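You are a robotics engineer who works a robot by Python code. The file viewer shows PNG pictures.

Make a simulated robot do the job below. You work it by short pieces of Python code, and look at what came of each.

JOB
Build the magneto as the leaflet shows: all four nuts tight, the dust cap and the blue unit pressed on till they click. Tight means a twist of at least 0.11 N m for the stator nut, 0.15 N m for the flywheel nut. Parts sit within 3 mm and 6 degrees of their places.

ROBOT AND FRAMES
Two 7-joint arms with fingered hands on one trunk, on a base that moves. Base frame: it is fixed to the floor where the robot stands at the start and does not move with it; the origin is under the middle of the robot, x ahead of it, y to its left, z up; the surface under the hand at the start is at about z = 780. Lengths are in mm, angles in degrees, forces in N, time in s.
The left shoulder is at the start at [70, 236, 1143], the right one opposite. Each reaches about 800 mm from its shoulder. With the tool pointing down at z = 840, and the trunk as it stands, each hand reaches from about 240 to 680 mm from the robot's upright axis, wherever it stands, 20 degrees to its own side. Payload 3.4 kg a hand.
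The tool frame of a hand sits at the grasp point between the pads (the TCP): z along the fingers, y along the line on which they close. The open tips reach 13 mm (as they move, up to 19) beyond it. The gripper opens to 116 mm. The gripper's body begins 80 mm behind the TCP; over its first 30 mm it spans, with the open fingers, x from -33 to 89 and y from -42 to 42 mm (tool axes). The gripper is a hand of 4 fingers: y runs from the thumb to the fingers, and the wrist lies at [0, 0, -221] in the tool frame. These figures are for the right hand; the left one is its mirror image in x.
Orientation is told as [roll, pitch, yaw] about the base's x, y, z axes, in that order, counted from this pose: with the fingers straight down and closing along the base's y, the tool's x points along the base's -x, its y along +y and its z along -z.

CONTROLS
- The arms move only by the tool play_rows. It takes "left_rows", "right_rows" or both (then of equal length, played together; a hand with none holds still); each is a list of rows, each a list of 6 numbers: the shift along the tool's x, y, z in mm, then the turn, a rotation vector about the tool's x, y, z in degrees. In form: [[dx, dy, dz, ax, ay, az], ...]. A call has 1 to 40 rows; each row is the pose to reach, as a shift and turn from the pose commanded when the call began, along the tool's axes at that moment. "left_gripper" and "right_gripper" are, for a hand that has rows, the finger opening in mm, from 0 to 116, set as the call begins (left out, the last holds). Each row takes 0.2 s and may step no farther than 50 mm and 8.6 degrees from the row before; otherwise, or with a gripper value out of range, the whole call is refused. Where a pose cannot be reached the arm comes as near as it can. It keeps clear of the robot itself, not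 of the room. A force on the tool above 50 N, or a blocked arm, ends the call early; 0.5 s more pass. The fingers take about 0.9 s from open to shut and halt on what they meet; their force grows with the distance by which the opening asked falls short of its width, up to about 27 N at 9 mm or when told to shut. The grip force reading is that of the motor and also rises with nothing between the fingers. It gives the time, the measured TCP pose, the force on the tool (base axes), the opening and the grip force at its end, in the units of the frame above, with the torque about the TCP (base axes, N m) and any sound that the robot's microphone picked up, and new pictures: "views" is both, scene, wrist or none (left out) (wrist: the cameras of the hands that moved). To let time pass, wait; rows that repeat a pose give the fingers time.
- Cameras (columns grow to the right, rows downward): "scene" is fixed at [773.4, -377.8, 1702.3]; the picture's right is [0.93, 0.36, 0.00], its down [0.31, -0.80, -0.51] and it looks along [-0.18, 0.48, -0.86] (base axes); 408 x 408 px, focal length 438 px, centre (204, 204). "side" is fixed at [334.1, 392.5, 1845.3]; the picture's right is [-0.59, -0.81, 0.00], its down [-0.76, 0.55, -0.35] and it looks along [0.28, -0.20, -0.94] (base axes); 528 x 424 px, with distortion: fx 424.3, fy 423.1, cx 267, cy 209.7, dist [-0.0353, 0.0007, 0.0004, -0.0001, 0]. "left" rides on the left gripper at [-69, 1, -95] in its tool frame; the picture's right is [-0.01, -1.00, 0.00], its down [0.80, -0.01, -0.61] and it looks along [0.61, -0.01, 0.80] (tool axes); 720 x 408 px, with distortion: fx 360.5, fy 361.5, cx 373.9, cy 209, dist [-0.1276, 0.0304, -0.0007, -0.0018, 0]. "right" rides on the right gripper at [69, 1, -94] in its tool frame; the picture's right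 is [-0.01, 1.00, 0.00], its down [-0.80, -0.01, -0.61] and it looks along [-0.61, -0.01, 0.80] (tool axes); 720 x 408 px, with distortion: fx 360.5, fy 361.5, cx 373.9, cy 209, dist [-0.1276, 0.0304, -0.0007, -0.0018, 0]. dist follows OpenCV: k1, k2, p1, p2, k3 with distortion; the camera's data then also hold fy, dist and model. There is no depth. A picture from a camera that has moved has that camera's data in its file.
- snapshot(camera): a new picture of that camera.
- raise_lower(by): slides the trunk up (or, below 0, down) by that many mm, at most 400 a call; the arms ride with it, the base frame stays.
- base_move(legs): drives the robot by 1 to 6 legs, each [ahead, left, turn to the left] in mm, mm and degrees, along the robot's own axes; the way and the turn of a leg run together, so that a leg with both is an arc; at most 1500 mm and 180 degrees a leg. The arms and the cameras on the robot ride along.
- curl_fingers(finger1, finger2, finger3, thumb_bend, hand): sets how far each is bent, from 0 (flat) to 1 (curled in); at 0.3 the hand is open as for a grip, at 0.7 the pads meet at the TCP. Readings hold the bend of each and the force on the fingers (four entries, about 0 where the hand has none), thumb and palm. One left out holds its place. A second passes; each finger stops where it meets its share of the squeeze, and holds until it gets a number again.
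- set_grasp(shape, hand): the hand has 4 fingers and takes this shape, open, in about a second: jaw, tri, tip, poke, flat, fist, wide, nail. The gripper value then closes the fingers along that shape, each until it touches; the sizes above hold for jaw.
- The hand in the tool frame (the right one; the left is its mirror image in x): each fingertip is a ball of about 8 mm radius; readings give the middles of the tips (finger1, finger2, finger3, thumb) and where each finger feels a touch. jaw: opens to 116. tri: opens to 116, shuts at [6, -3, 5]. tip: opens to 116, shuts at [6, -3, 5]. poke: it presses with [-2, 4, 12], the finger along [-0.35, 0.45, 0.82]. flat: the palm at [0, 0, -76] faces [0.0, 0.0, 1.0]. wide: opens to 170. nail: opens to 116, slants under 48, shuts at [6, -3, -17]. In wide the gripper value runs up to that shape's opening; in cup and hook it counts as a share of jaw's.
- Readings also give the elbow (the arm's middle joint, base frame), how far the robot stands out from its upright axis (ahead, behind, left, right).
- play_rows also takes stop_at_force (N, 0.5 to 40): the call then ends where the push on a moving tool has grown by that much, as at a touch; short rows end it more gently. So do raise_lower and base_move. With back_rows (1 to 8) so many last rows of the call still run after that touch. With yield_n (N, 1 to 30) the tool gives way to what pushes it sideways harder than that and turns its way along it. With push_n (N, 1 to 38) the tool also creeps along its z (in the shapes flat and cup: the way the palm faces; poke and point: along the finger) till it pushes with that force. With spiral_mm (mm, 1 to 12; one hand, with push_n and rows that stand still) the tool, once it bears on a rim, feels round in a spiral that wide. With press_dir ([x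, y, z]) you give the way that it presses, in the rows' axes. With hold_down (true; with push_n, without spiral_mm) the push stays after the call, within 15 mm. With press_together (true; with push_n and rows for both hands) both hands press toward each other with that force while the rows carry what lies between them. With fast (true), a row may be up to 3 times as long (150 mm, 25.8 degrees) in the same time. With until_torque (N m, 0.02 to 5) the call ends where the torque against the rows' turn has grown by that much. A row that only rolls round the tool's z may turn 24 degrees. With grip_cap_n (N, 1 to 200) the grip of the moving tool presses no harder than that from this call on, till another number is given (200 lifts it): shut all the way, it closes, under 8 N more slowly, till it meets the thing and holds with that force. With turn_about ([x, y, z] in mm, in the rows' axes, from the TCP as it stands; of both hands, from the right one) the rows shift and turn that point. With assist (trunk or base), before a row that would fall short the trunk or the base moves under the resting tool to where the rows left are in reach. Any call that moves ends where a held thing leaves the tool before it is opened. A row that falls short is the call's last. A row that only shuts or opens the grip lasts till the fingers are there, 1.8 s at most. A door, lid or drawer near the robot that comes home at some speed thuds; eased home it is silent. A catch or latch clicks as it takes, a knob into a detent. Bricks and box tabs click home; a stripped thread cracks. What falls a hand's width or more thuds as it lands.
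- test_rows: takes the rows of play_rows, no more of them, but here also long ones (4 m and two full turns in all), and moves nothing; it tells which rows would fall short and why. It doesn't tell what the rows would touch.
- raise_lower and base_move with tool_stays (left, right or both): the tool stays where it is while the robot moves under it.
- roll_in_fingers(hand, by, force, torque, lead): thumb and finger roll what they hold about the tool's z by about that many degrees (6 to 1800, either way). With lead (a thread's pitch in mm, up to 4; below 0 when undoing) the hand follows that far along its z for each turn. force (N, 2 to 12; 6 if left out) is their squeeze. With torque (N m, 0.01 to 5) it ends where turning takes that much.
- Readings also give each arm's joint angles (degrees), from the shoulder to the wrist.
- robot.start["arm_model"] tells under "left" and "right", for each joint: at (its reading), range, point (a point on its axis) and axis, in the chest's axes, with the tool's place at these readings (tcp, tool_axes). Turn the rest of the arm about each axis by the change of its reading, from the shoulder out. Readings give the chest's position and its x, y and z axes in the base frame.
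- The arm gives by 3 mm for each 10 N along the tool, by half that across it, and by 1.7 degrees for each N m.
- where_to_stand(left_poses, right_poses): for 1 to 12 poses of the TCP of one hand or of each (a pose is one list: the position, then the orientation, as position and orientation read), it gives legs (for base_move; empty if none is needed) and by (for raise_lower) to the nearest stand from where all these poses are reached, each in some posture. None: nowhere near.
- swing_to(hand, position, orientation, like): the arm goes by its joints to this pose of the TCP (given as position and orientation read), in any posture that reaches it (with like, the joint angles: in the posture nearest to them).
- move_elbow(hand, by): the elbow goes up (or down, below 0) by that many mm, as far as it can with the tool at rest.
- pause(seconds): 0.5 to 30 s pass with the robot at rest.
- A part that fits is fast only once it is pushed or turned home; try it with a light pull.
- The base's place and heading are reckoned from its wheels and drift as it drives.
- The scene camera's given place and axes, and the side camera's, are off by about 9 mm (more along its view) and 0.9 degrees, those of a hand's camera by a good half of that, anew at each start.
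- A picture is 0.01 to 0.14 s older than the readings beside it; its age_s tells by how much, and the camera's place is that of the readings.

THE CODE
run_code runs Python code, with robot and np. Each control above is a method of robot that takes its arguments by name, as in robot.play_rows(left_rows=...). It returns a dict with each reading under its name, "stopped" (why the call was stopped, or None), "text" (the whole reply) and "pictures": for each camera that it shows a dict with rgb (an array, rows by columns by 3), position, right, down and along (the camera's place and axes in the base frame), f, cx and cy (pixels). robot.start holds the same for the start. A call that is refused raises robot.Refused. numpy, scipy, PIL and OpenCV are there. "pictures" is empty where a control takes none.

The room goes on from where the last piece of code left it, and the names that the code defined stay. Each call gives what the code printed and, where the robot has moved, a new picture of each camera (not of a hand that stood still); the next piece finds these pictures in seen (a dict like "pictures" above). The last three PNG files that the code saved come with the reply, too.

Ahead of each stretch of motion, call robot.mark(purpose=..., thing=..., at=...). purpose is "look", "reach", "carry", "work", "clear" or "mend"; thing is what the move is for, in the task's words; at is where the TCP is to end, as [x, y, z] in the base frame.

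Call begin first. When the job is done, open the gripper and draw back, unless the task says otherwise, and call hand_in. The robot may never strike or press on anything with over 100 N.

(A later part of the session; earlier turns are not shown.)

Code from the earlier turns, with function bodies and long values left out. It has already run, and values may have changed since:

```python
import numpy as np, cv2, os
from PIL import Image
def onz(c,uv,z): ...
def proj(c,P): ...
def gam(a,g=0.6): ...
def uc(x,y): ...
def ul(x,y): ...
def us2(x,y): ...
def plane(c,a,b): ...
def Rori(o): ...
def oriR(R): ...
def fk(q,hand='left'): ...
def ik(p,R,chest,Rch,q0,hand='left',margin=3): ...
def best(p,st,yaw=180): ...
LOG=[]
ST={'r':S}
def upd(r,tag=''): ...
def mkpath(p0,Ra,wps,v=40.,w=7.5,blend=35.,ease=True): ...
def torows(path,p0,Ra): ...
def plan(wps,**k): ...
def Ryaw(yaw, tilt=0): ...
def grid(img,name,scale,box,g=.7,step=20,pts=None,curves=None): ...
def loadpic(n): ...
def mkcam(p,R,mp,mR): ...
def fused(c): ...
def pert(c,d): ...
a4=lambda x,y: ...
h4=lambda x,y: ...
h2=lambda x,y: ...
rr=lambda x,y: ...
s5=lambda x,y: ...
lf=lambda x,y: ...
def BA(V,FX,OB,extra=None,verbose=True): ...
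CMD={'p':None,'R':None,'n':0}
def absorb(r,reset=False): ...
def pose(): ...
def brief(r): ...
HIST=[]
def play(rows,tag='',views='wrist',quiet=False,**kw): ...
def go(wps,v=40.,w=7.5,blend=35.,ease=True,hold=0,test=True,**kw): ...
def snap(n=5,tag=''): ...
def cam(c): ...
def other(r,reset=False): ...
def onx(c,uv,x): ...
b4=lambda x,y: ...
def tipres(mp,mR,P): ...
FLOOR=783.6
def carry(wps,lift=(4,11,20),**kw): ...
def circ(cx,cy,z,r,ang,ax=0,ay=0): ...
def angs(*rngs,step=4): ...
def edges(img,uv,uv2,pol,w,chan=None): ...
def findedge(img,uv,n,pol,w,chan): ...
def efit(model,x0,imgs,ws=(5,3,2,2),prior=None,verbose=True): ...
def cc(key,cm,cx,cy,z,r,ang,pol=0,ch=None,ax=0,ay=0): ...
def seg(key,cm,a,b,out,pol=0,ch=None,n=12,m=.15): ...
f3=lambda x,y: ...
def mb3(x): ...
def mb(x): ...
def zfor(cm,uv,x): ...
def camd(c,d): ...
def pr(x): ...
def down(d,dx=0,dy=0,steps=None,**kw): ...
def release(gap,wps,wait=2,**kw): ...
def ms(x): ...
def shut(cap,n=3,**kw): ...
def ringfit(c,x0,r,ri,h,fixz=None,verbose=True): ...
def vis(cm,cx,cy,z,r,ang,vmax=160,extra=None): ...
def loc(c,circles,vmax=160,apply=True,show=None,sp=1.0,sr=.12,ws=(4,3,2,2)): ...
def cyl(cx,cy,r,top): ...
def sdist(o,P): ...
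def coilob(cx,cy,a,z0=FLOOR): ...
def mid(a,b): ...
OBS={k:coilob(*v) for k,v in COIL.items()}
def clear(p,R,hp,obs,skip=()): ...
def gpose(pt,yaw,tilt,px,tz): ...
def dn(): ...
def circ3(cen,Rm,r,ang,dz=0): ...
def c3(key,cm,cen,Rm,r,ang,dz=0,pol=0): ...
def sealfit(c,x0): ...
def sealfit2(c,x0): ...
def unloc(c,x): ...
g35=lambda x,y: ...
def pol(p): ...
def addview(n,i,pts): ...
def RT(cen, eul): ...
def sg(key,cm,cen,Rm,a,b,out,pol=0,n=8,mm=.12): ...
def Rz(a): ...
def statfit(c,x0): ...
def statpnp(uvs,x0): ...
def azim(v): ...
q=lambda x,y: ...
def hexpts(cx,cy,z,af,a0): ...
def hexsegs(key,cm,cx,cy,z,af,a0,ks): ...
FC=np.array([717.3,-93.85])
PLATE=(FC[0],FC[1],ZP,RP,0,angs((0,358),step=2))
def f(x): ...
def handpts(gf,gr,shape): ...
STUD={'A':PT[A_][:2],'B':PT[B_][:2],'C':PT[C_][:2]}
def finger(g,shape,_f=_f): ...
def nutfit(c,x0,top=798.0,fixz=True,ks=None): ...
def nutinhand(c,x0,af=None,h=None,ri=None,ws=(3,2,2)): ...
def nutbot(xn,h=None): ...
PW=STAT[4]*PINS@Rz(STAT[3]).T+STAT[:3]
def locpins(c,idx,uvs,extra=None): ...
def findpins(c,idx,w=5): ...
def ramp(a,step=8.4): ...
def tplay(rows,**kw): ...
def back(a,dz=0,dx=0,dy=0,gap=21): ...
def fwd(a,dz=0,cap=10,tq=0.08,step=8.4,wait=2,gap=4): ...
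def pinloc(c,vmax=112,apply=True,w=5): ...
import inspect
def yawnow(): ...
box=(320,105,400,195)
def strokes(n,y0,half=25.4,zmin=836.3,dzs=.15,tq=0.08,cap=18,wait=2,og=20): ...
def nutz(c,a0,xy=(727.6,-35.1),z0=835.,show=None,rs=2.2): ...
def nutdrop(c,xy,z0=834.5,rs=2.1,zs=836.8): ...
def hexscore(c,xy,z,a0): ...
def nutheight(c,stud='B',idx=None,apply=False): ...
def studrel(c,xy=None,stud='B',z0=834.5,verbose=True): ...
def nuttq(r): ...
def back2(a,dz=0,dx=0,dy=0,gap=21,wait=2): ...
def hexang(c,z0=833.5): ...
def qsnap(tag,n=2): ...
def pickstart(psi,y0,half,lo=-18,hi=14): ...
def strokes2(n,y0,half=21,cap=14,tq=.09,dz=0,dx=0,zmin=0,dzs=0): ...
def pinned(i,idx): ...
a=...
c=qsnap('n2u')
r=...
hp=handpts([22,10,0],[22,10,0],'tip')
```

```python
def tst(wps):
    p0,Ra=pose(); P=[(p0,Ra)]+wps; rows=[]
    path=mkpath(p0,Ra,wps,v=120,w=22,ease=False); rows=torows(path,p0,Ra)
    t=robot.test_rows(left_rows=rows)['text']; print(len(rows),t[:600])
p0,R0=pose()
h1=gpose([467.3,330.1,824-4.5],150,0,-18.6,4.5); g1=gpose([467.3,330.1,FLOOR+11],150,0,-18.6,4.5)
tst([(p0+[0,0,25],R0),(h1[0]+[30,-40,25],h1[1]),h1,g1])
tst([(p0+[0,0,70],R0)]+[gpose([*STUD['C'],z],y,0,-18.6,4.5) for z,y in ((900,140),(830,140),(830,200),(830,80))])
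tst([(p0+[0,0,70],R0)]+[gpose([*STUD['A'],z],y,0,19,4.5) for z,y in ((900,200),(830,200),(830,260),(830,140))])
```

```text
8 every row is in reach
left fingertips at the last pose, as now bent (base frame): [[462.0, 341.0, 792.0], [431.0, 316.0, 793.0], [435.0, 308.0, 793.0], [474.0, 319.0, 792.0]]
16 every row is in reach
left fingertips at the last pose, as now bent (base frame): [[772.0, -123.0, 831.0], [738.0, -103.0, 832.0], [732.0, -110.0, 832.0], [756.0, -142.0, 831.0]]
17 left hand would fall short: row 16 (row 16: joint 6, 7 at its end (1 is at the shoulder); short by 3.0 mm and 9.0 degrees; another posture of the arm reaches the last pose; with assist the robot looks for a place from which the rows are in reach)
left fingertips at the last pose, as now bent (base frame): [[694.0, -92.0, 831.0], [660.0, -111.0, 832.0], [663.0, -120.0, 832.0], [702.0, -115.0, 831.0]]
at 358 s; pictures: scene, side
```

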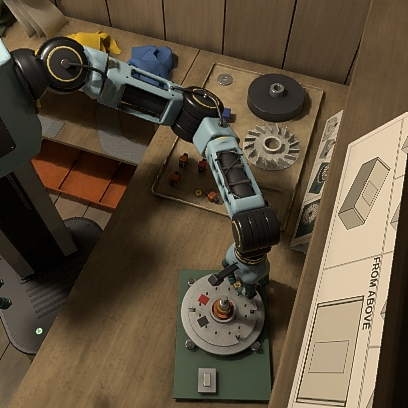

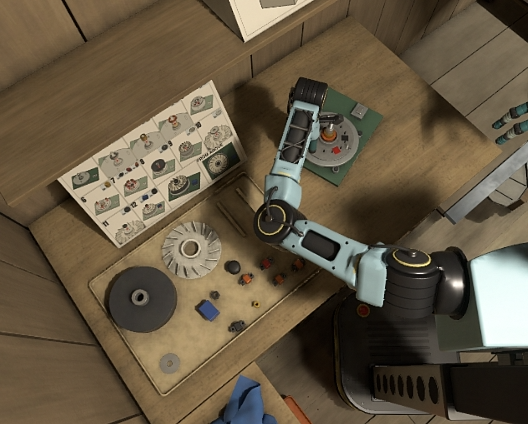

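```python
robot.mark(purpose='reach',thing='stator nut',at=[round(float(v)) for v in g1[0]])
p0,R0=pose()
r=release(22,[(p0+[0,0,30],R0),(h1[0]+[35,-45,32],h1[1]),h1],wait=2,v=42,w=8.3,blend=30)
c=snap(tag='n1a')
x,cu=nutfit(c,[467.3,330.1,798.6,56.6],top=798.6)
grid(c['rgb'],'a.png',5,(260,20,460,200),curves=cu)
```

```text
rows 25 innov [ 2.49 34.81 -3.28] [ -0.18  -0.55 -61.64]
t 364.1 stopped: None
  pos [450.4, 321.0, 820.7] [-0.5, -0.2, 26.4] est [451.61 335.8  822.67] [ -0.09   0.21 125.34]
  F [0.3, 0.0, -0.5] M [0.02, -0.02, 0.0] gap 22.5 grip 0.0 ff [0.0, 0.0, 0.0, 0.0, 0.0, 0.1]
  tips [[-19.5, 18.5, 4.5], [18.7, 19.3, 5.2], [18.9, -19.3, 4.5], [-19.2, -19.2, 4.5]] bend [0.62, 0.62, 0.62, 0.62]
  q [22.3, 144.0, -97.8, 137.5, 103.8, -17.5, 131.9] elbow [340.2, 321.5, 1329.3] chest z 1140.9
LOG 65 n1a
fit [466.63 329.5  798.43  72.14] | rms [(1, 1.04), (3, 0.34), (6, 0.23), (2, 0.22), (1, 0.2), (3, 0.25), (3, 0.72)]
at 364 s; pictures: scene, left, side, a.png
```

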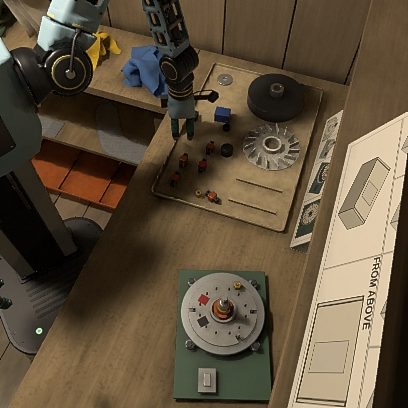

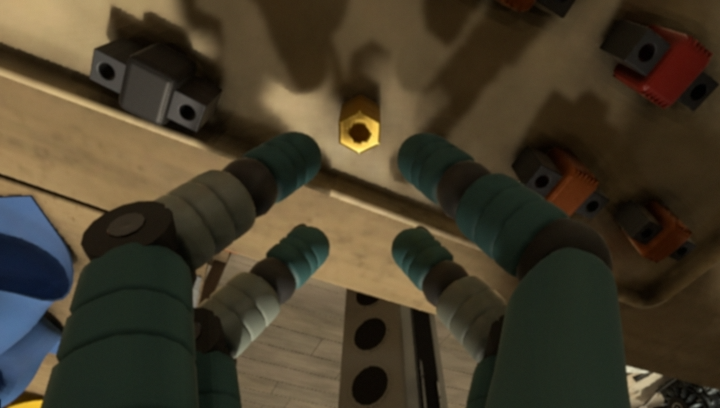

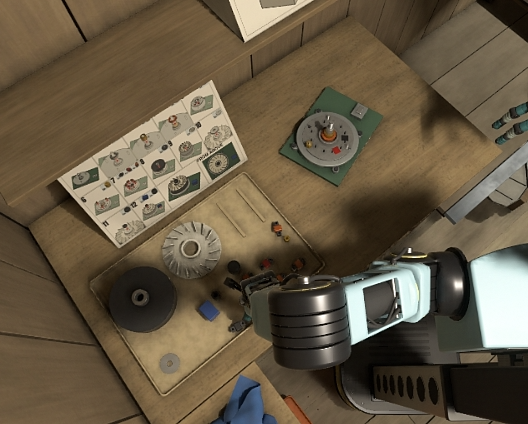

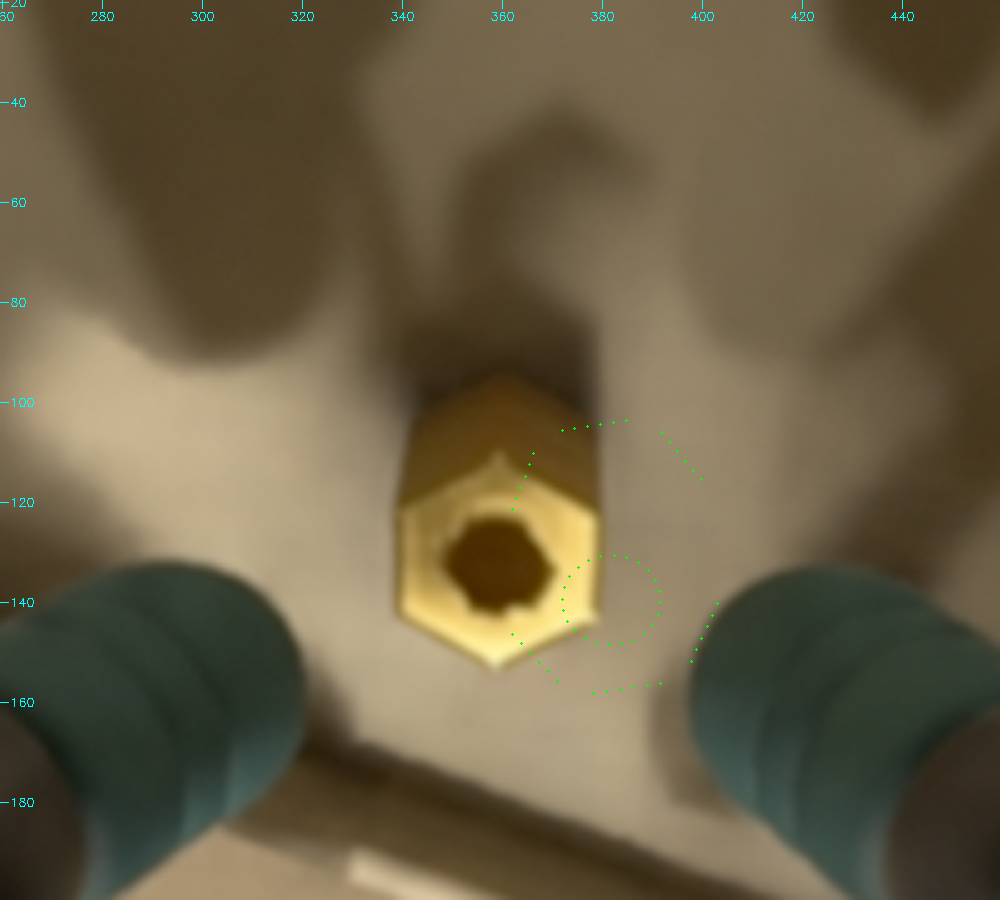

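```python
R0=np.diag([-1.,1,-1]); print(oriR(Rori([0,0,150])))
import types,builtins,dis
G=globals(); used={}
def names(co):
    s={i.argval for i in dis.get_instructions(co) if i.opname=='LOAD_GLOBAL'}
    for k in co.co_consts:
        if isinstance(k,types.CodeType): s|=names(k)
    return s
for nm_,f_ in list(G.items()):
    if isinstance(f_,types.FunctionType) and f_.__globals__ is G:
        for g_ in names(f_.__code__):
            if g_ in G and not isinstance(G[g_],(types.FunctionType,types.ModuleType,type)): used.setdefault(g_,[]).append(nm_)
print({k:v[:4] for k,v in used.items()})
```

```text
[  0.   0. 150.]
{'R0': ['Rori', 'oriR'], 'AM': ['fk', 'ik'], 'LOG': ['upd', 'snap', 'addview', 'strokes2'], 'ST': ['upd', 'snap', 'play', 'other'], 'CMD': ['pose', 'brief', 'absorb', 'play'], 'S': ['brief'], 'robot': ['go', 'snap', 'play', 'carry'], 'cm': ['f', 'ms'], 'PINS': ['f', 'statfit', 'statpnp'], 'uvs': ['f'], 'mk': ['f'], 'MK': ['f'], 'FC': ['f'], 'INTR': ['mkcam'], 'MR0': ['fused', 'BA'], 'MP0': ['fused', 'BA'], 'HIST': ['play', 'tplay'], 'MP': ['cam', 'camd'], 'MR': ['cam', 'camd'], 'TR': ['tipres'], 'x3': ['mb'], 'ct': ['mb', 'ringfit', 'sealfit', 'sealfit2'], 'cb': ['mb3'], 'pb': ['mb3'], 'yw': ['ms'], 'FLOOR': ['ms'], 'box': ['coilob'], 'PT': ['mid'], 'cen': ['pol'], 'OB': ['addview'], 'V': ['addview'], 'NAF': ['hexang', 'nutfit', 'nutinhand', 'nutz'], 'NH': ['hexang', 'nutfit', 'nutinhand', 'nutbot'], 'NRI': ['nutfit', 'nutinhand'], 'PW': ['locpins', 'findpins', 'pinloc', 'nutheight'], 'PV': ['tplay', 'nuttq'], 'SKIPPIN': ['pinloc', 'nutheight'], 'STUD': ['nutheight', 'studrel']}
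at 364 s; pictures: none, as the robot has not moved
```

```python
print(OBS['blue'],OBS['rim'])
ZB=(320,105,400,195)
dp,dr=absorb(ST['r'],True); print(CMD['p'],oriR(CMD['R']))
# the commanded pose was known exactly
pc_,Rc_=gpose([467.3,330.1,819.5],26.4,0,-18.6,4.5); print(pc_)
LOG.pop()
c=snap(tag='n1a')
x,cu=nutfit(c,[467.3,330.1,798.6,56.6],top=798.6)
grid(c['rgb'],'a.png',5,(260,20,460,200),curves=cu)
```

```text
[('b', 524.8, 430.2, 8.5, 20.5, 15.5, 812)] [('b', 436, 378, 93.3, 252, 2.5, 794), ('b', 590, 634.5, 3.3, 170, 2.5, 794), ('b', 617, 141.5, 3.3, 170, 2.5, 794)]
[450.68 321.17 820.94] [-0.51 -0.19 26.46]
[450.64 321.83 824.  ]
LOG 65 n1a
fit [465.38 329.66 795.04  54.22] | rms [(6, 0.21), (6, 0.07), (5, 0.07), (6, 0.24), (17, 0.45)]
at 364 s; pictures: a.png
```

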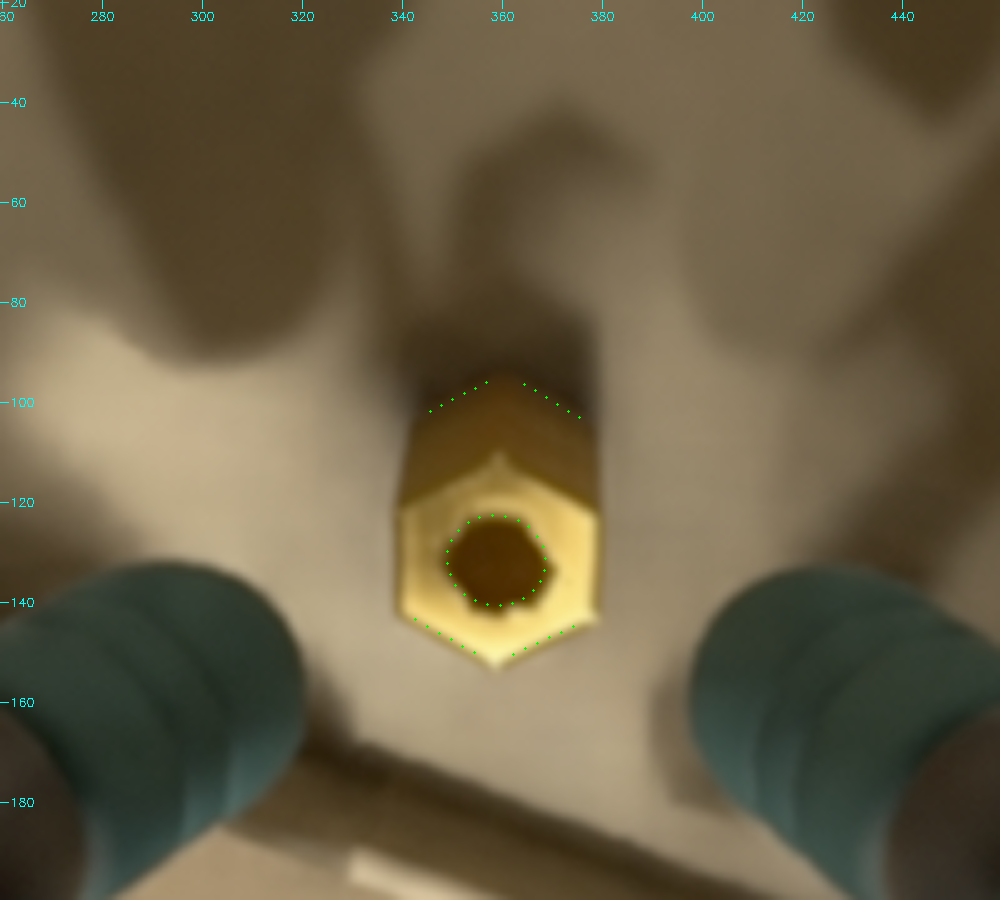

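```python
def box(cx,cy,a,hx,hy,top): return ('b',cx,cy,a,hx,hy,top)
CMD['R']=Rori([-.4,-.15,26.4]); CMD['p']=np.array([450.6,321.4,821.5]); CMD['n']=4
N1=np.array([467.2,330.3])
hv=gpose([*N1,818],331,0,19,4.5); gp=gpose([*N1,FLOOR+11],331,0,19,4.5)
pa,Ra_=pose(); mid_=gpose([*N1,823],359,0,0,4.5)
print([clear(p_,R_,handpts([22],[22],'tip'),OBS) for p_,R_ in mkpath(pa,Ra_,[mid_,hv],w=8.3)])
robot.mark(purpose='reach',thing='stator nut',at=[round(float(v)) for v in gp[0]])
r=go([mid_,hv],w=8.3)
c=snap(tag='n1b')
x,cu=nutfit(c,[*N1,798.6,55.5],top=798.6)
grid(c['rgb'],'a.png',5,(260,110,460,290),curves=cu)
```

```text
[(13.8, 'nut1'), (15.3, 'nut1'), (18.1, 'nut1'), (20.1, 'rim'), (20.0, 'nut1'), (17.5, 'nut1'), (15.5, 'nut1'), (13.7, 'c3'), (12.2, 'c3')]
rows 9 innov [-0.17 -0.32 -1.5 ] [ 0.17  0.18 -0.2 ]
t 366.5 stopped: None
  pos [482.8, 321.4, 820.8] [0.1, 0.2, -29.2] est [483.76 320.98 822.  ] [  0.02   0.08 -29.06]
  F [-0.8, -0.9, 0.0] M [0.0, -0.03, 0.0] gap 22.5 grip 0.0 ff [0.0, 0.1, 0.0, 0.0, 0.0, 0.0]
  tips [[-19.5, 18.5, 4.5], [18.7, 19.3, 5.2], [18.9, -19.3, 4.5], [-19.2, -19.2, 4.5]] bend [0.62, 0.62, 0.62, 0.62]
  q [32.1, 141.4, -95.1, 133.2, 100.3, -29.6, 80.9] elbow [326.1, 345.6, 1305.9] chest z 1140.9
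LOG 66 n1b
fit [466.77 330.72 798.13  54.14] | rms [(6, 0.24), (6, 0.11), (6, 0.08), (6, 0.08), (24, 0.39)]
at 366 s; pictures: scene, left, side, a.png
```

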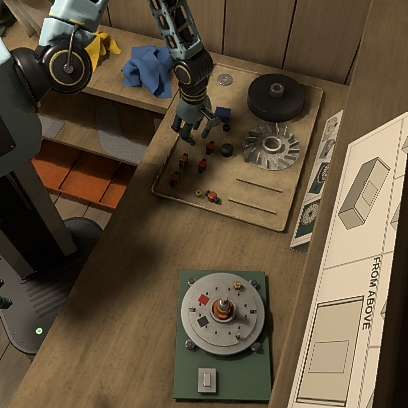

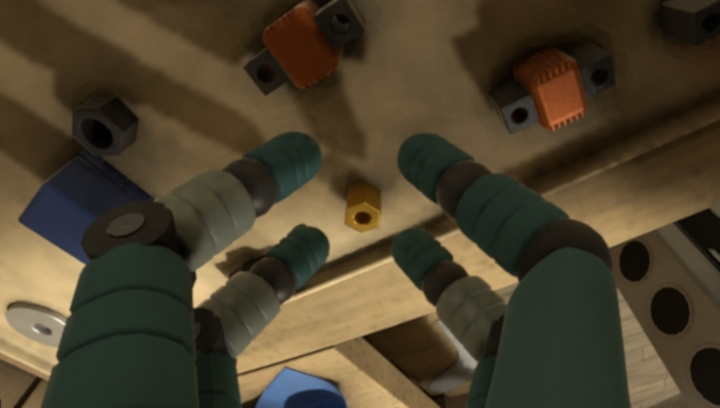

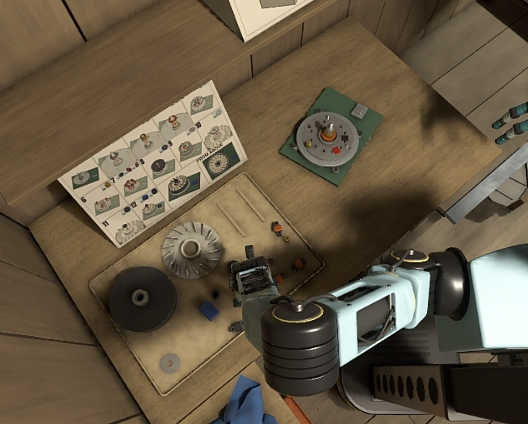

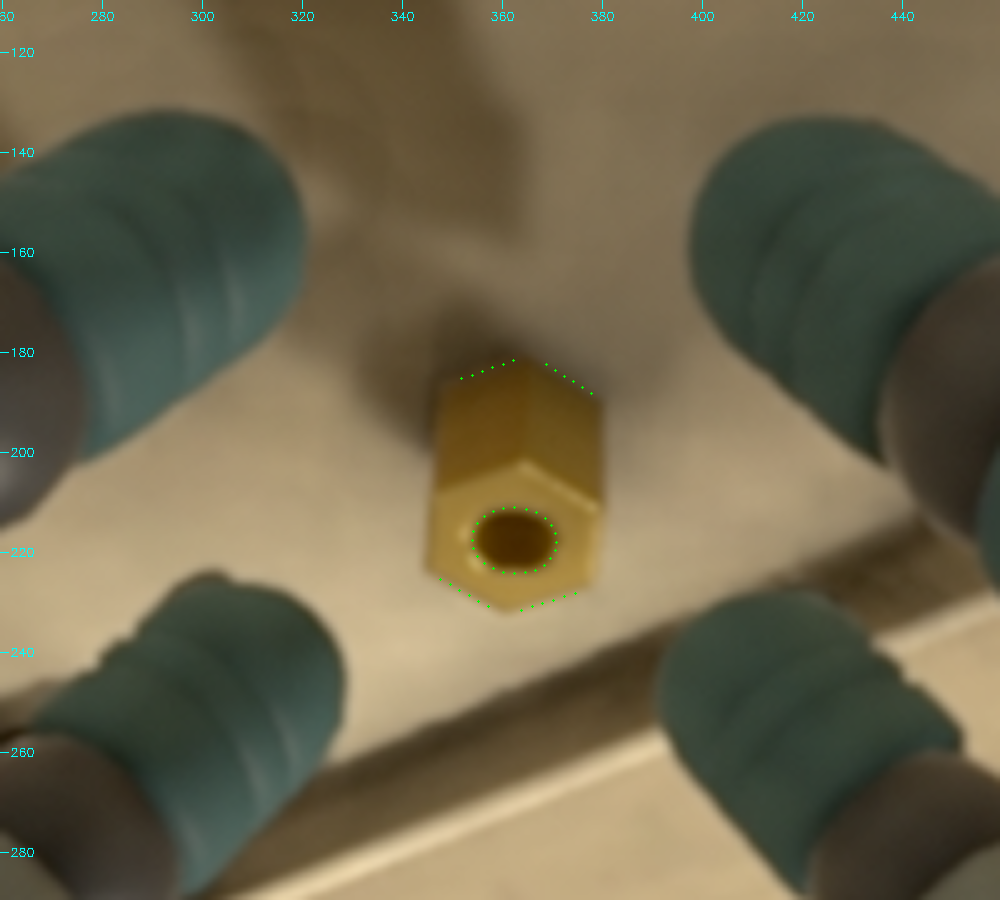

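```python
pa,Ra_=pose(); print(Ra_.T@(x[:3]-pa))
tgt=np.array([x[0],x[1],0])-Ra_@[19,0,0]; d_=tgt[:2]-pa[:2]; print(d_)
r=down(pa[2]-799.8,d_[0],d_[1],steps=[5,6,5,3,2,2],stop_at_force=3)
r=play([[0,0,0,0,0,0]]*2,left_gripper=4,grip_cap_n=12,tag='n1c')
c=snap(tag='n1c'); grid(c['rgb'],'a.png',5,(260,110,460,290))
```

```text
[19.55  0.25 23.9 ]
[-0.39  0.51]
rows 6 innov [-0.04 -0.72 -0.23] [ 0.07  0.19 -0.12]
t 368.1 stopped: None
  pos [483.3, 320.4, 799.3] [0.0, 0.2, -29.2] est [483.37 321.31 799.74] [  0.01   0.13 -29.1 ]
  F [0.1, 0.1, -0.6] M [0.01, 0.02, -0.02] gap 22.5 grip 0.1 ff [0.1, 0.0, 0.1, 0.1, 0.0, 0.0]
  tips [[-19.5, 18.5, 4.5], [18.7, 19.3, 5.2], [18.9, -19.3, 4.5], [-19.2, -19.2, 4.5]] bend [0.62, 0.62, 0.62, 0.62]
  q [31.6, 136.8, -97.1, 131.3, 95.1, -27.0, 85.9] elbow [343.9, 350.2, 1291.9] chest z 1140.7
rows 2 innov [ 0.1  -0.5  -0.28] [ 0.1   0.11 -0.09]
t 373.4 stopped: None
  pos [483.4, 320.4, 799.2] [0.1, 0.2, -29.2] est [483.39 321.21 799.69] [  0.02   0.16 -29.11]
  F [0.7, 0.3, -0.5] M [0.0, 0.02, 0.0] gap 9.5 grip 12.1 ff [0.0, 10.8, 10.8, 0.0, 0.1, 0.0]
  tips [[-18.7, 5.2, 0.8], [19.3, 12.2, 3.9], [18.6, -13.5, 4.8], [-18.3, -7.0, 2.0]] bend [0.72, 0.68, 0.67, 0.68]
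  q [31.6, 136.8, -97.1, 131.3, 95.0, -26.9, 85.9] elbow [343.9, 350.2, 1291.9] chest z 1140.7
  * left_mean force [-0.09, -0.09, -0.07]
  * left_touch [None, [19.2, 5.9, 3.8], [18.2, -8.7, 3.7], None]
  * right_mean force [0.04, 0.06, 0.0]
LOG 67 n1c
at 373 s; pictures: scene, left, side, a.png
```

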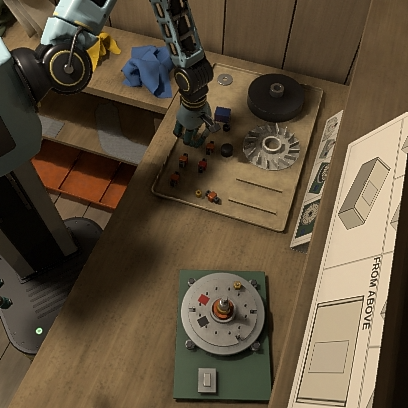

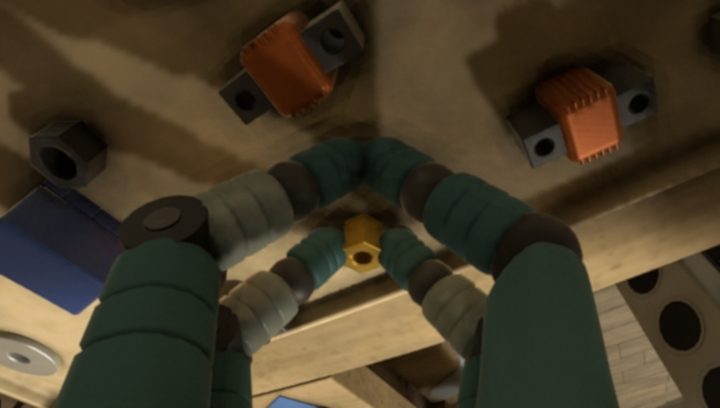

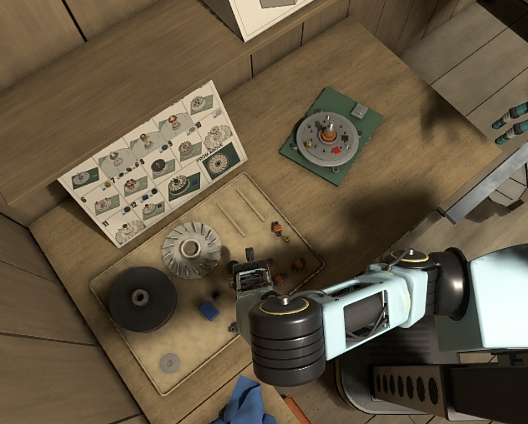

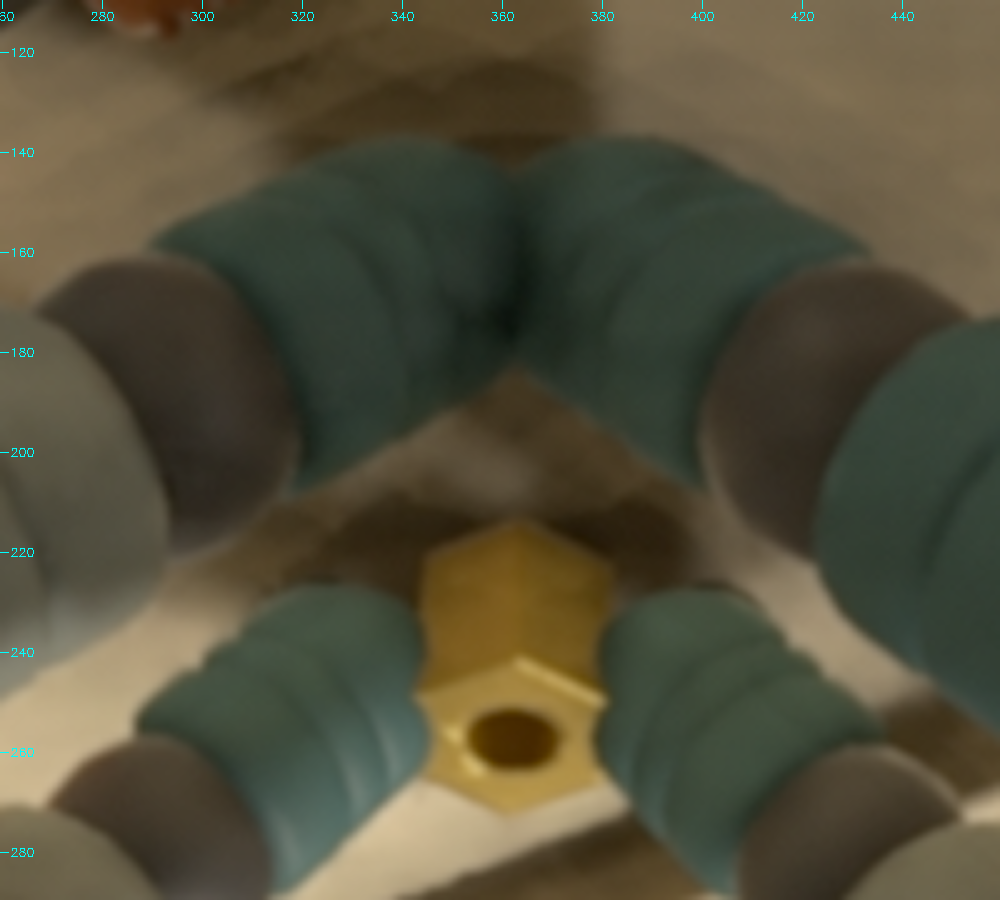

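```python
xn,cu=nutinhand(c,[19.3,-.4,1.2,30,0,0]); nb=nutbot(xn); print(xn,nb)
OBS.pop('nut1',None)
RA=Ryaw(226); ph=np.array([*STUD['A'],836.3+18])-RA@nb
robot.mark(purpose='carry',thing='stator nut',at=[round(float(v)) for v in ph-[0,0,33]])
pa,Ra_=pose()
r=carry([(pa+[4,-10,52],Ryaw(322)),(ph+[-6,18,10],Ryaw(232)),(ph,RA)],lift=(4,12),v=42,w=8.3,blend=35,tag='n1d')
c=snap(tag='n1d'); xn,cu=nutinhand(c,xn); nb=nutbot(xn); print(nb)
grid(c['rgb'],'a.png',2,(60,0,660,408),pts=proj(cam(c),np.r_[PW,[[*STUD['A'],836.3]]]),curves=cu)
```

```text
fit [19.53 -0.41  1.57 34.2  -1.82 -1.37] | rms [(6, 0.24), (6, 0.07), (6, 0.02), (6, 0.06), (24, 0.22)]
[19.53 -0.41  1.57 34.2  -1.82 -1.37] [19.06 -0.05 16.56]
rows 17 innov [-0.98 -1.43  0.54] [ 0.22 -0.13 -0.13]
t 377.3 stopped: None
  pos [647.0, -129.8, 871.2] [0.0, 0.3, -134.2] est [ 647.75 -128.65  871.08] [  -0.02    0.1  -134.05]
  F [-0.1, 0.0, -0.4] M [-0.02, 0.01, 0.01] gap 9.5 grip 12.1 ff [0.0, 10.5, 10.5, 0.1, 0.0, 0.0]
  tips [[-18.7, 5.2, 0.8], [19.3, 12.2, 3.9], [18.6, -13.5, 4.8], [-18.3, -7.0, 2.0]] bend [0.72, 0.68, 0.67, 0.68]
  q [54.4, 42.9, -50.1, 95.2, 65.0, -104.9, 32.3] elbow [549.3, 155.6, 1029.4] chest z 1139.3
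  * left_touch [None, [18.6, 5.8, 4.1], [18.2, -7.5, 4.1], None]
LOG 68 n1d
fit [17.84 -0.1   0.33 29.83 -0.65  1.57] | rms [(6, 0.29), (5, 0.05), (5, 0.41), (6, 0.2), (15, 0.38)]
[17.67 -0.51 15.33]
at 377 s; pictures: scene, left, side, a.png
```

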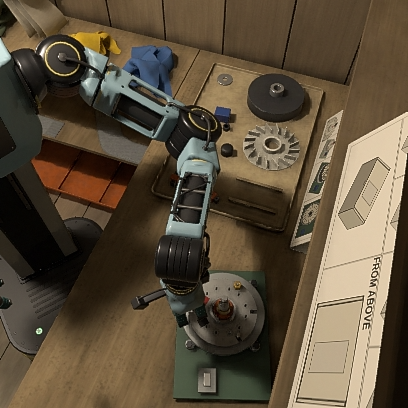

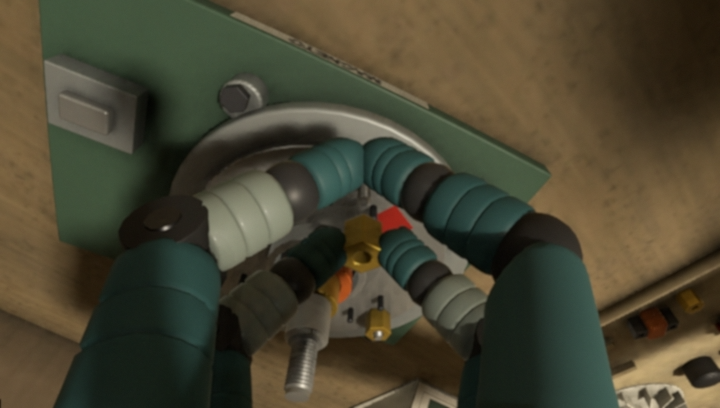

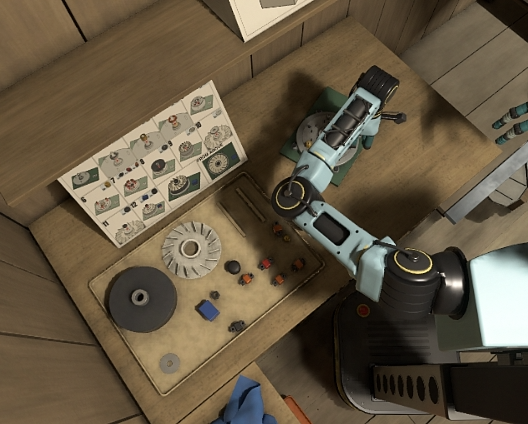

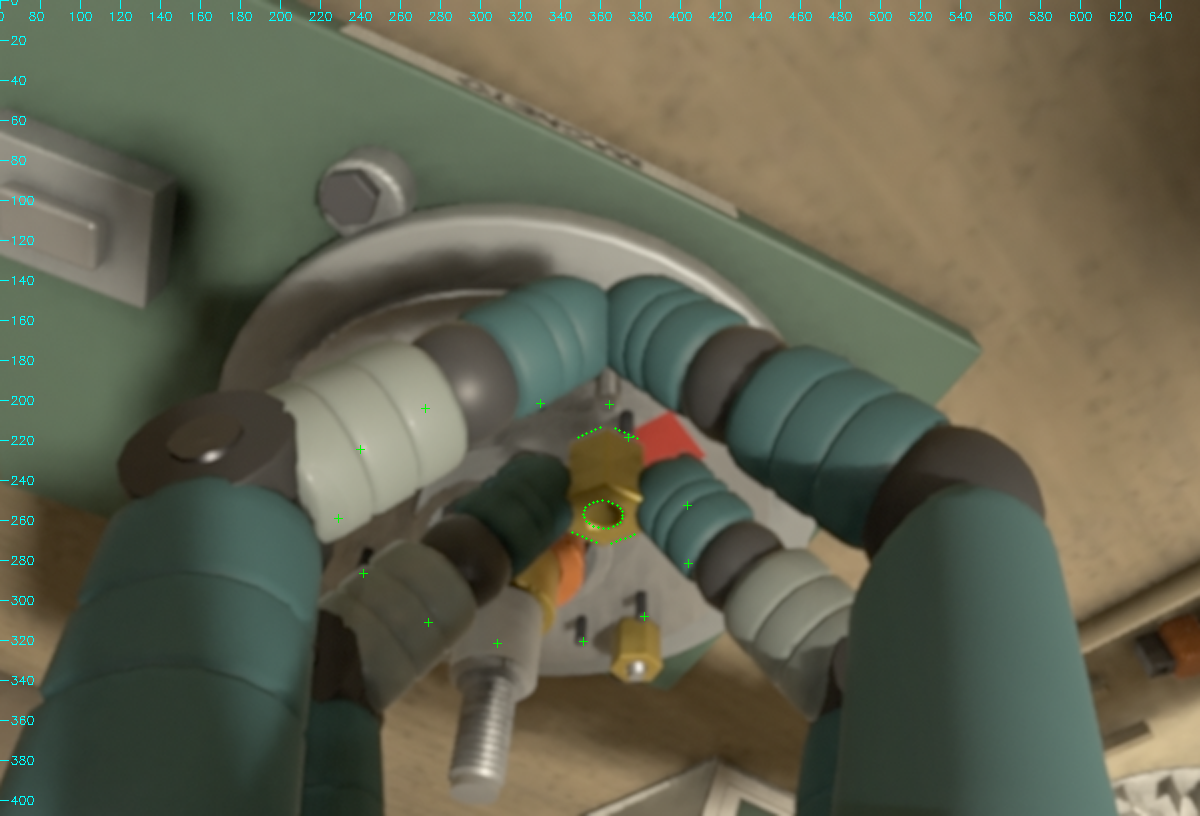

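```python
c=LOG[68]
pts_=np.r_[PW[[7,8,11]],[[*STUD['A'],836.3]],[[*STUD['B'],835.9]]]
grid(c['rgb'],'a.png',7,(300,170,420,290),pts=proj(cam(c),pts_),step=10,g=.55)
grid(c['rgb'],'b.png',7,(270,280,410,408),pts=proj(cam(c),np.r_[pts_,[[*FC[:2],894.9]]]),step=10,g=.6)
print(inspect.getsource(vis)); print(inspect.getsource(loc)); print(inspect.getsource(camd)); print(type(PLATE))
```

```text
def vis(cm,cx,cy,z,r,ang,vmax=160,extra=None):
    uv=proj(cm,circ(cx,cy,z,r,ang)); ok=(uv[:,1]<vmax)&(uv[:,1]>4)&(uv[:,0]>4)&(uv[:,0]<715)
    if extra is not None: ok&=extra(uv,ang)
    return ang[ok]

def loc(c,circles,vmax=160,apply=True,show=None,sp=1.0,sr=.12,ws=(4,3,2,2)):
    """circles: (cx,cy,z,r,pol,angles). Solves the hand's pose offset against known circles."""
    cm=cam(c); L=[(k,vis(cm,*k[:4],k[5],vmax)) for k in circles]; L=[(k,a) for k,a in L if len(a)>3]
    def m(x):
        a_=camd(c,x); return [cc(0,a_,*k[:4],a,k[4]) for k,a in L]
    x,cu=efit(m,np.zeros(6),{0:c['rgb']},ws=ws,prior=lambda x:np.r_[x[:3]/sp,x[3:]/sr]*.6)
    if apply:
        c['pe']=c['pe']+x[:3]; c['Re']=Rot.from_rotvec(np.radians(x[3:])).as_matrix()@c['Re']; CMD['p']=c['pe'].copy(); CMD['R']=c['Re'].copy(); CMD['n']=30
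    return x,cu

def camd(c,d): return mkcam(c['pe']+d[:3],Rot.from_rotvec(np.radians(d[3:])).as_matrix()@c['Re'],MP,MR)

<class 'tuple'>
at 377 s; pictures: a.png, b.png
```

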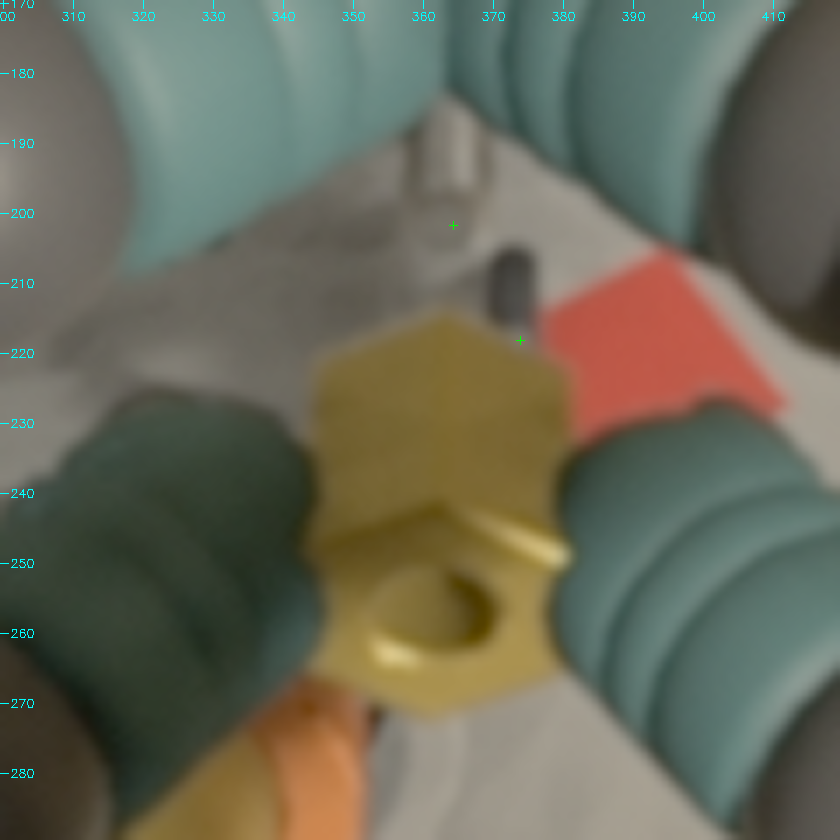

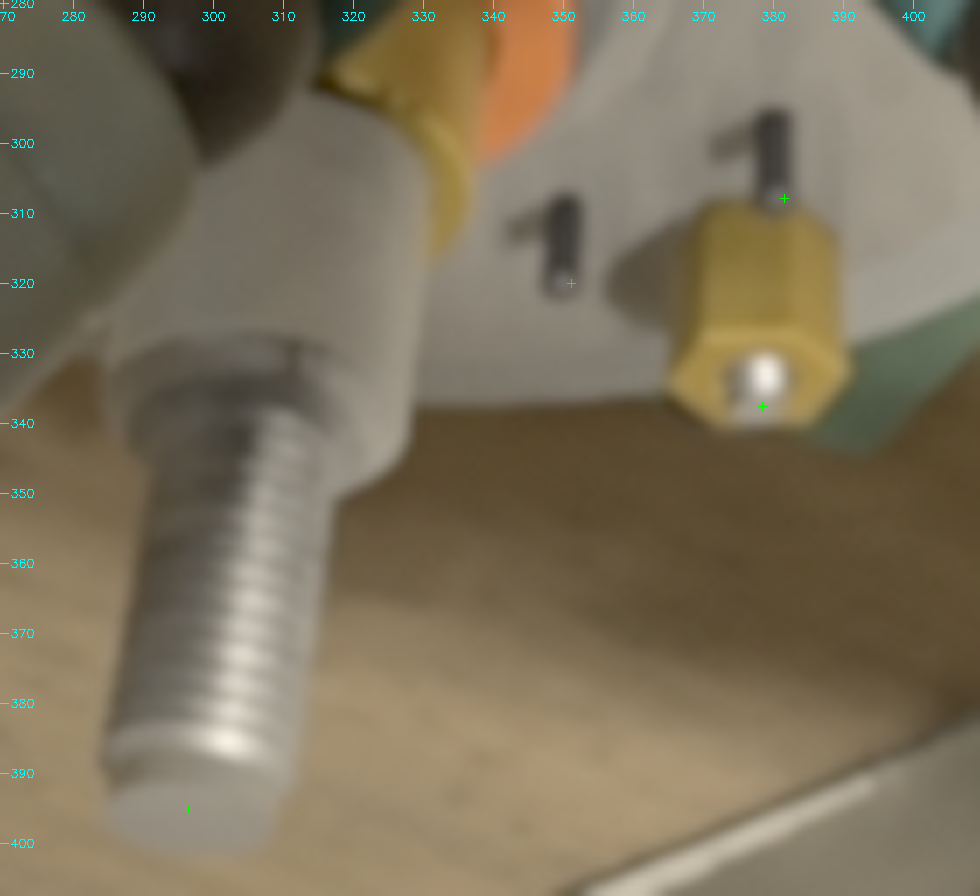

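```python
nb=np.array([18.8,-.2,16.2]); pa,Ra_=pose()
sA=onz(cam(c),(362.9,202.4),836.3); d_=sA-(pa+Ra_@nb); print(sA,d_)
r=down(pa[2]-836.0,d_[0],d_[1],steps=[5,5,4,3,2,2,2,2.5],stop_at_force=3.5,tag='n1e')
c=snap(tag='n1e'); grid(c['rgb'],'a.png',7,(300,170,420,290),step=10,g=.55)
```

```text
[ 662.   -114.48  836.3 ] [  1.31   0.5  -18.61]
rows 12 innov [-1.13  0.1   2.71] [ 0.12 -0.12 -0.05]
t 380.6 stopped: stopped in row 12 (left hand): the force on the tool changed by as much as was asked; the commanded pose now lies on the row's line, as far along as the tool got
  pos [647.3, -127.6, 838.7] [0.1, 0.3, -134.1] est [ 647.93 -128.05  838.71] [  -0.02    0.27 -134.1 ]
  F [-1.4, -1.8, 0.5] M [-0.01, -0.01, 0.0] gap 9.6 grip 11.9 ff [0.0, 12.4, 11.5, 0.0, 0.0, 0.1]
  tips [[-18.7, 5.2, 0.8], [19.4, 11.4, 4.6], [18.6, -13.5, 4.8], [-18.3, -7.0, 2.0]] bend [0.72, 0.68, 0.67, 0.68]
  q [51.3, 42.9, -51.4, 93.7, 62.7, -100.6, 31.1] elbow [542.3, 156.8, 1018.9] chest z 1139.3
  * left_touch [None, [19.8, 6.8, 5.6], [16.6, -8.0, 4.2], None]
  * stopped in row 12 (left hand) the force on the tool changed by as much as was asked; the commanded pose now lies on the row's line, as far along as the tool got
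LOG 69 n1e
at 381 s; pictures: scene, left, side, a.png
```

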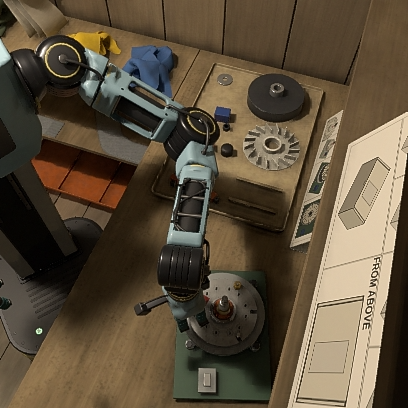

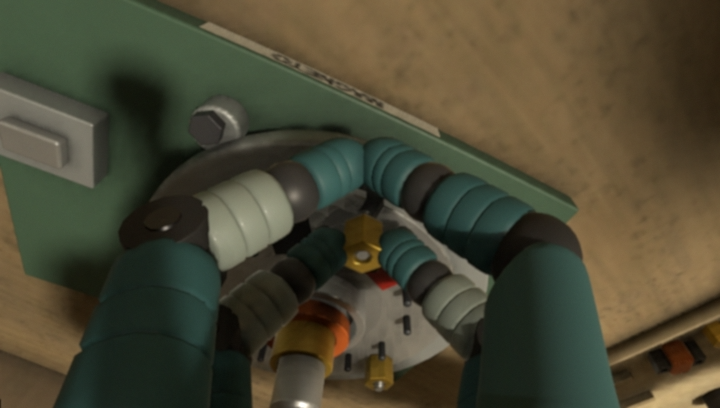

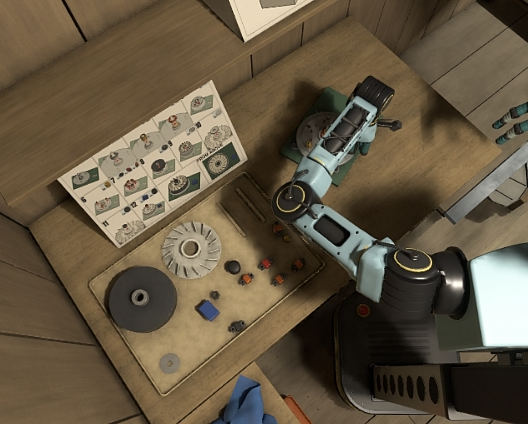

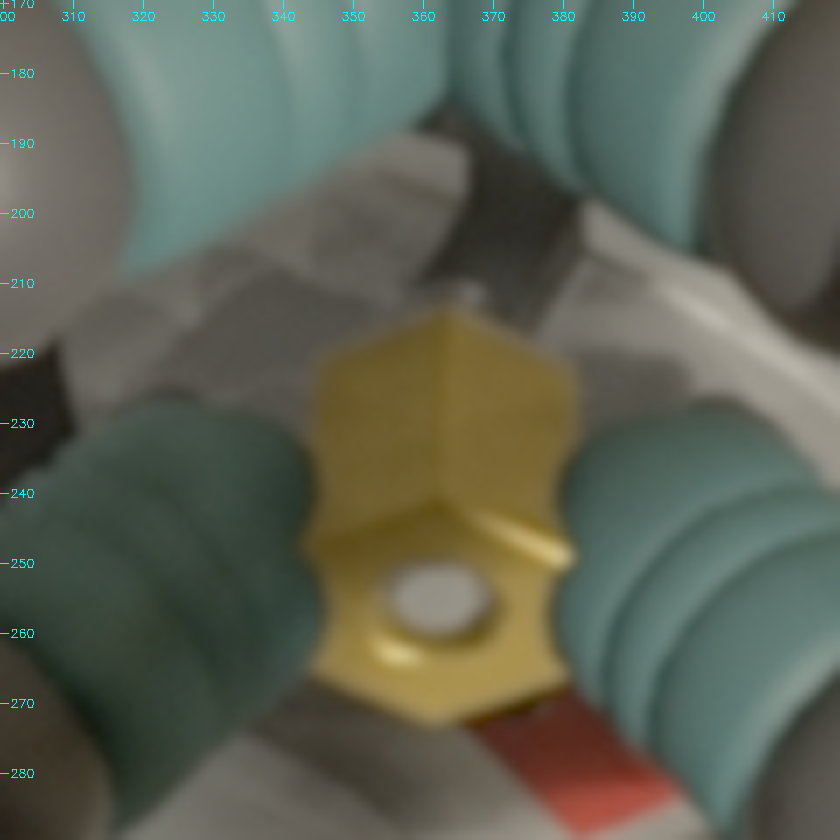

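```python
FCx,FCy=FC[0],FC[1]
OBS['shaft']=[('c',FCx,FCy,26.7,830.4),('c',FCx,FCy,19.5,833.6),('c',FCx,FCy,13.1,848.7),('c',FCx,FCy,10,869),('c',FCx,FCy,5,895)]
OBS['nutB']=[('c',*STUD['B'],8,832.5),('c',*STUD['B'],3,836)]
print(OBS['pins'][0])
for th in (30,45,60,75,90):
    print(th,[clear(*gpose([*STUD['A'],zb],200+th,0,19,4.5),handpts([g_],[g_],'tip'),OBS) for zb,g_ in((836.5,10),(836.5,21),(834,10),(834,21))])
tst([gpose([*STUD['A'],z],y,0,19,4.5) for z,y in ((834,200),(834,140),(834,200),(834,260))])
PV=[18.6,-.3,0]
robot.mark(purpose='work',thing='stator nut',at=[round(float(v)) for v in pose()[0]])
A_=ramp(56,8.4); r=tplay([[-.3,0,.7+.2*t/56,0,0,t] for t in A_],until_torque=.1); nuttq(r)
c=snap(tag='n1f'); grid(c['rgb'],'a.png',7,(300,170,420,290),step=10,g=.55)
```

```text
('c', np.float64(677.7179951407009), np.float64(-120.57647878633426), 1.8, np.float64(827.0704742631357))
30 [(2.7, 'pins'), (2.3, 'pins'), (0.5, 'pins'), (0.1, 'pins')]
45 [(1.9, 'pins'), (1.4, 'pins'), (-0.5, 'pins'), (-1.1, 'pins')]
60 [(2.1, 'pins'), (1.6, 'pins'), (-0.2, 'pins'), (-0.9, 'pins')]
75 [(2.8, 'plate'), (1.5, 'plate'), (1.4, 'pins'), (0.1, 'plate')]
90 [(-0.3, 'plate'), (-1.7, 'plate'), (-1.6, 'plate'), (-3.5, 'plate')]
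10 every row is in reach
left fingertips at the last pose, as now bent (base frame): [[660.0, -152.0, 837.0], [673.0, -116.0, 833.0], [649.0, -112.0, 833.0], [649.0, -149.0, 836.0]]
t 383.0 yaw 169.8 z 837.9 F [-3.8, -0.9, 1.5] M [0.04, 0.04, 0.07] gap 9.6 ff [0.0, 12.7, 16.4, 0.0] [None, [19.6, 7.1, 4.3], [19.9, -10.4, 7.1], None] stopped in row 7 (left hand): the torque grew by the amount asked; the commanded pose is now the measured one {}
  nut twist 0.098 F tool [-3.6  1.6 -1.5] tips [-18.7, 5.2, 0.8] [-18.3, -7.0, 2.0]
LOG 70 n1f
at 383 s; pictures: scene, left, side, a.png
```

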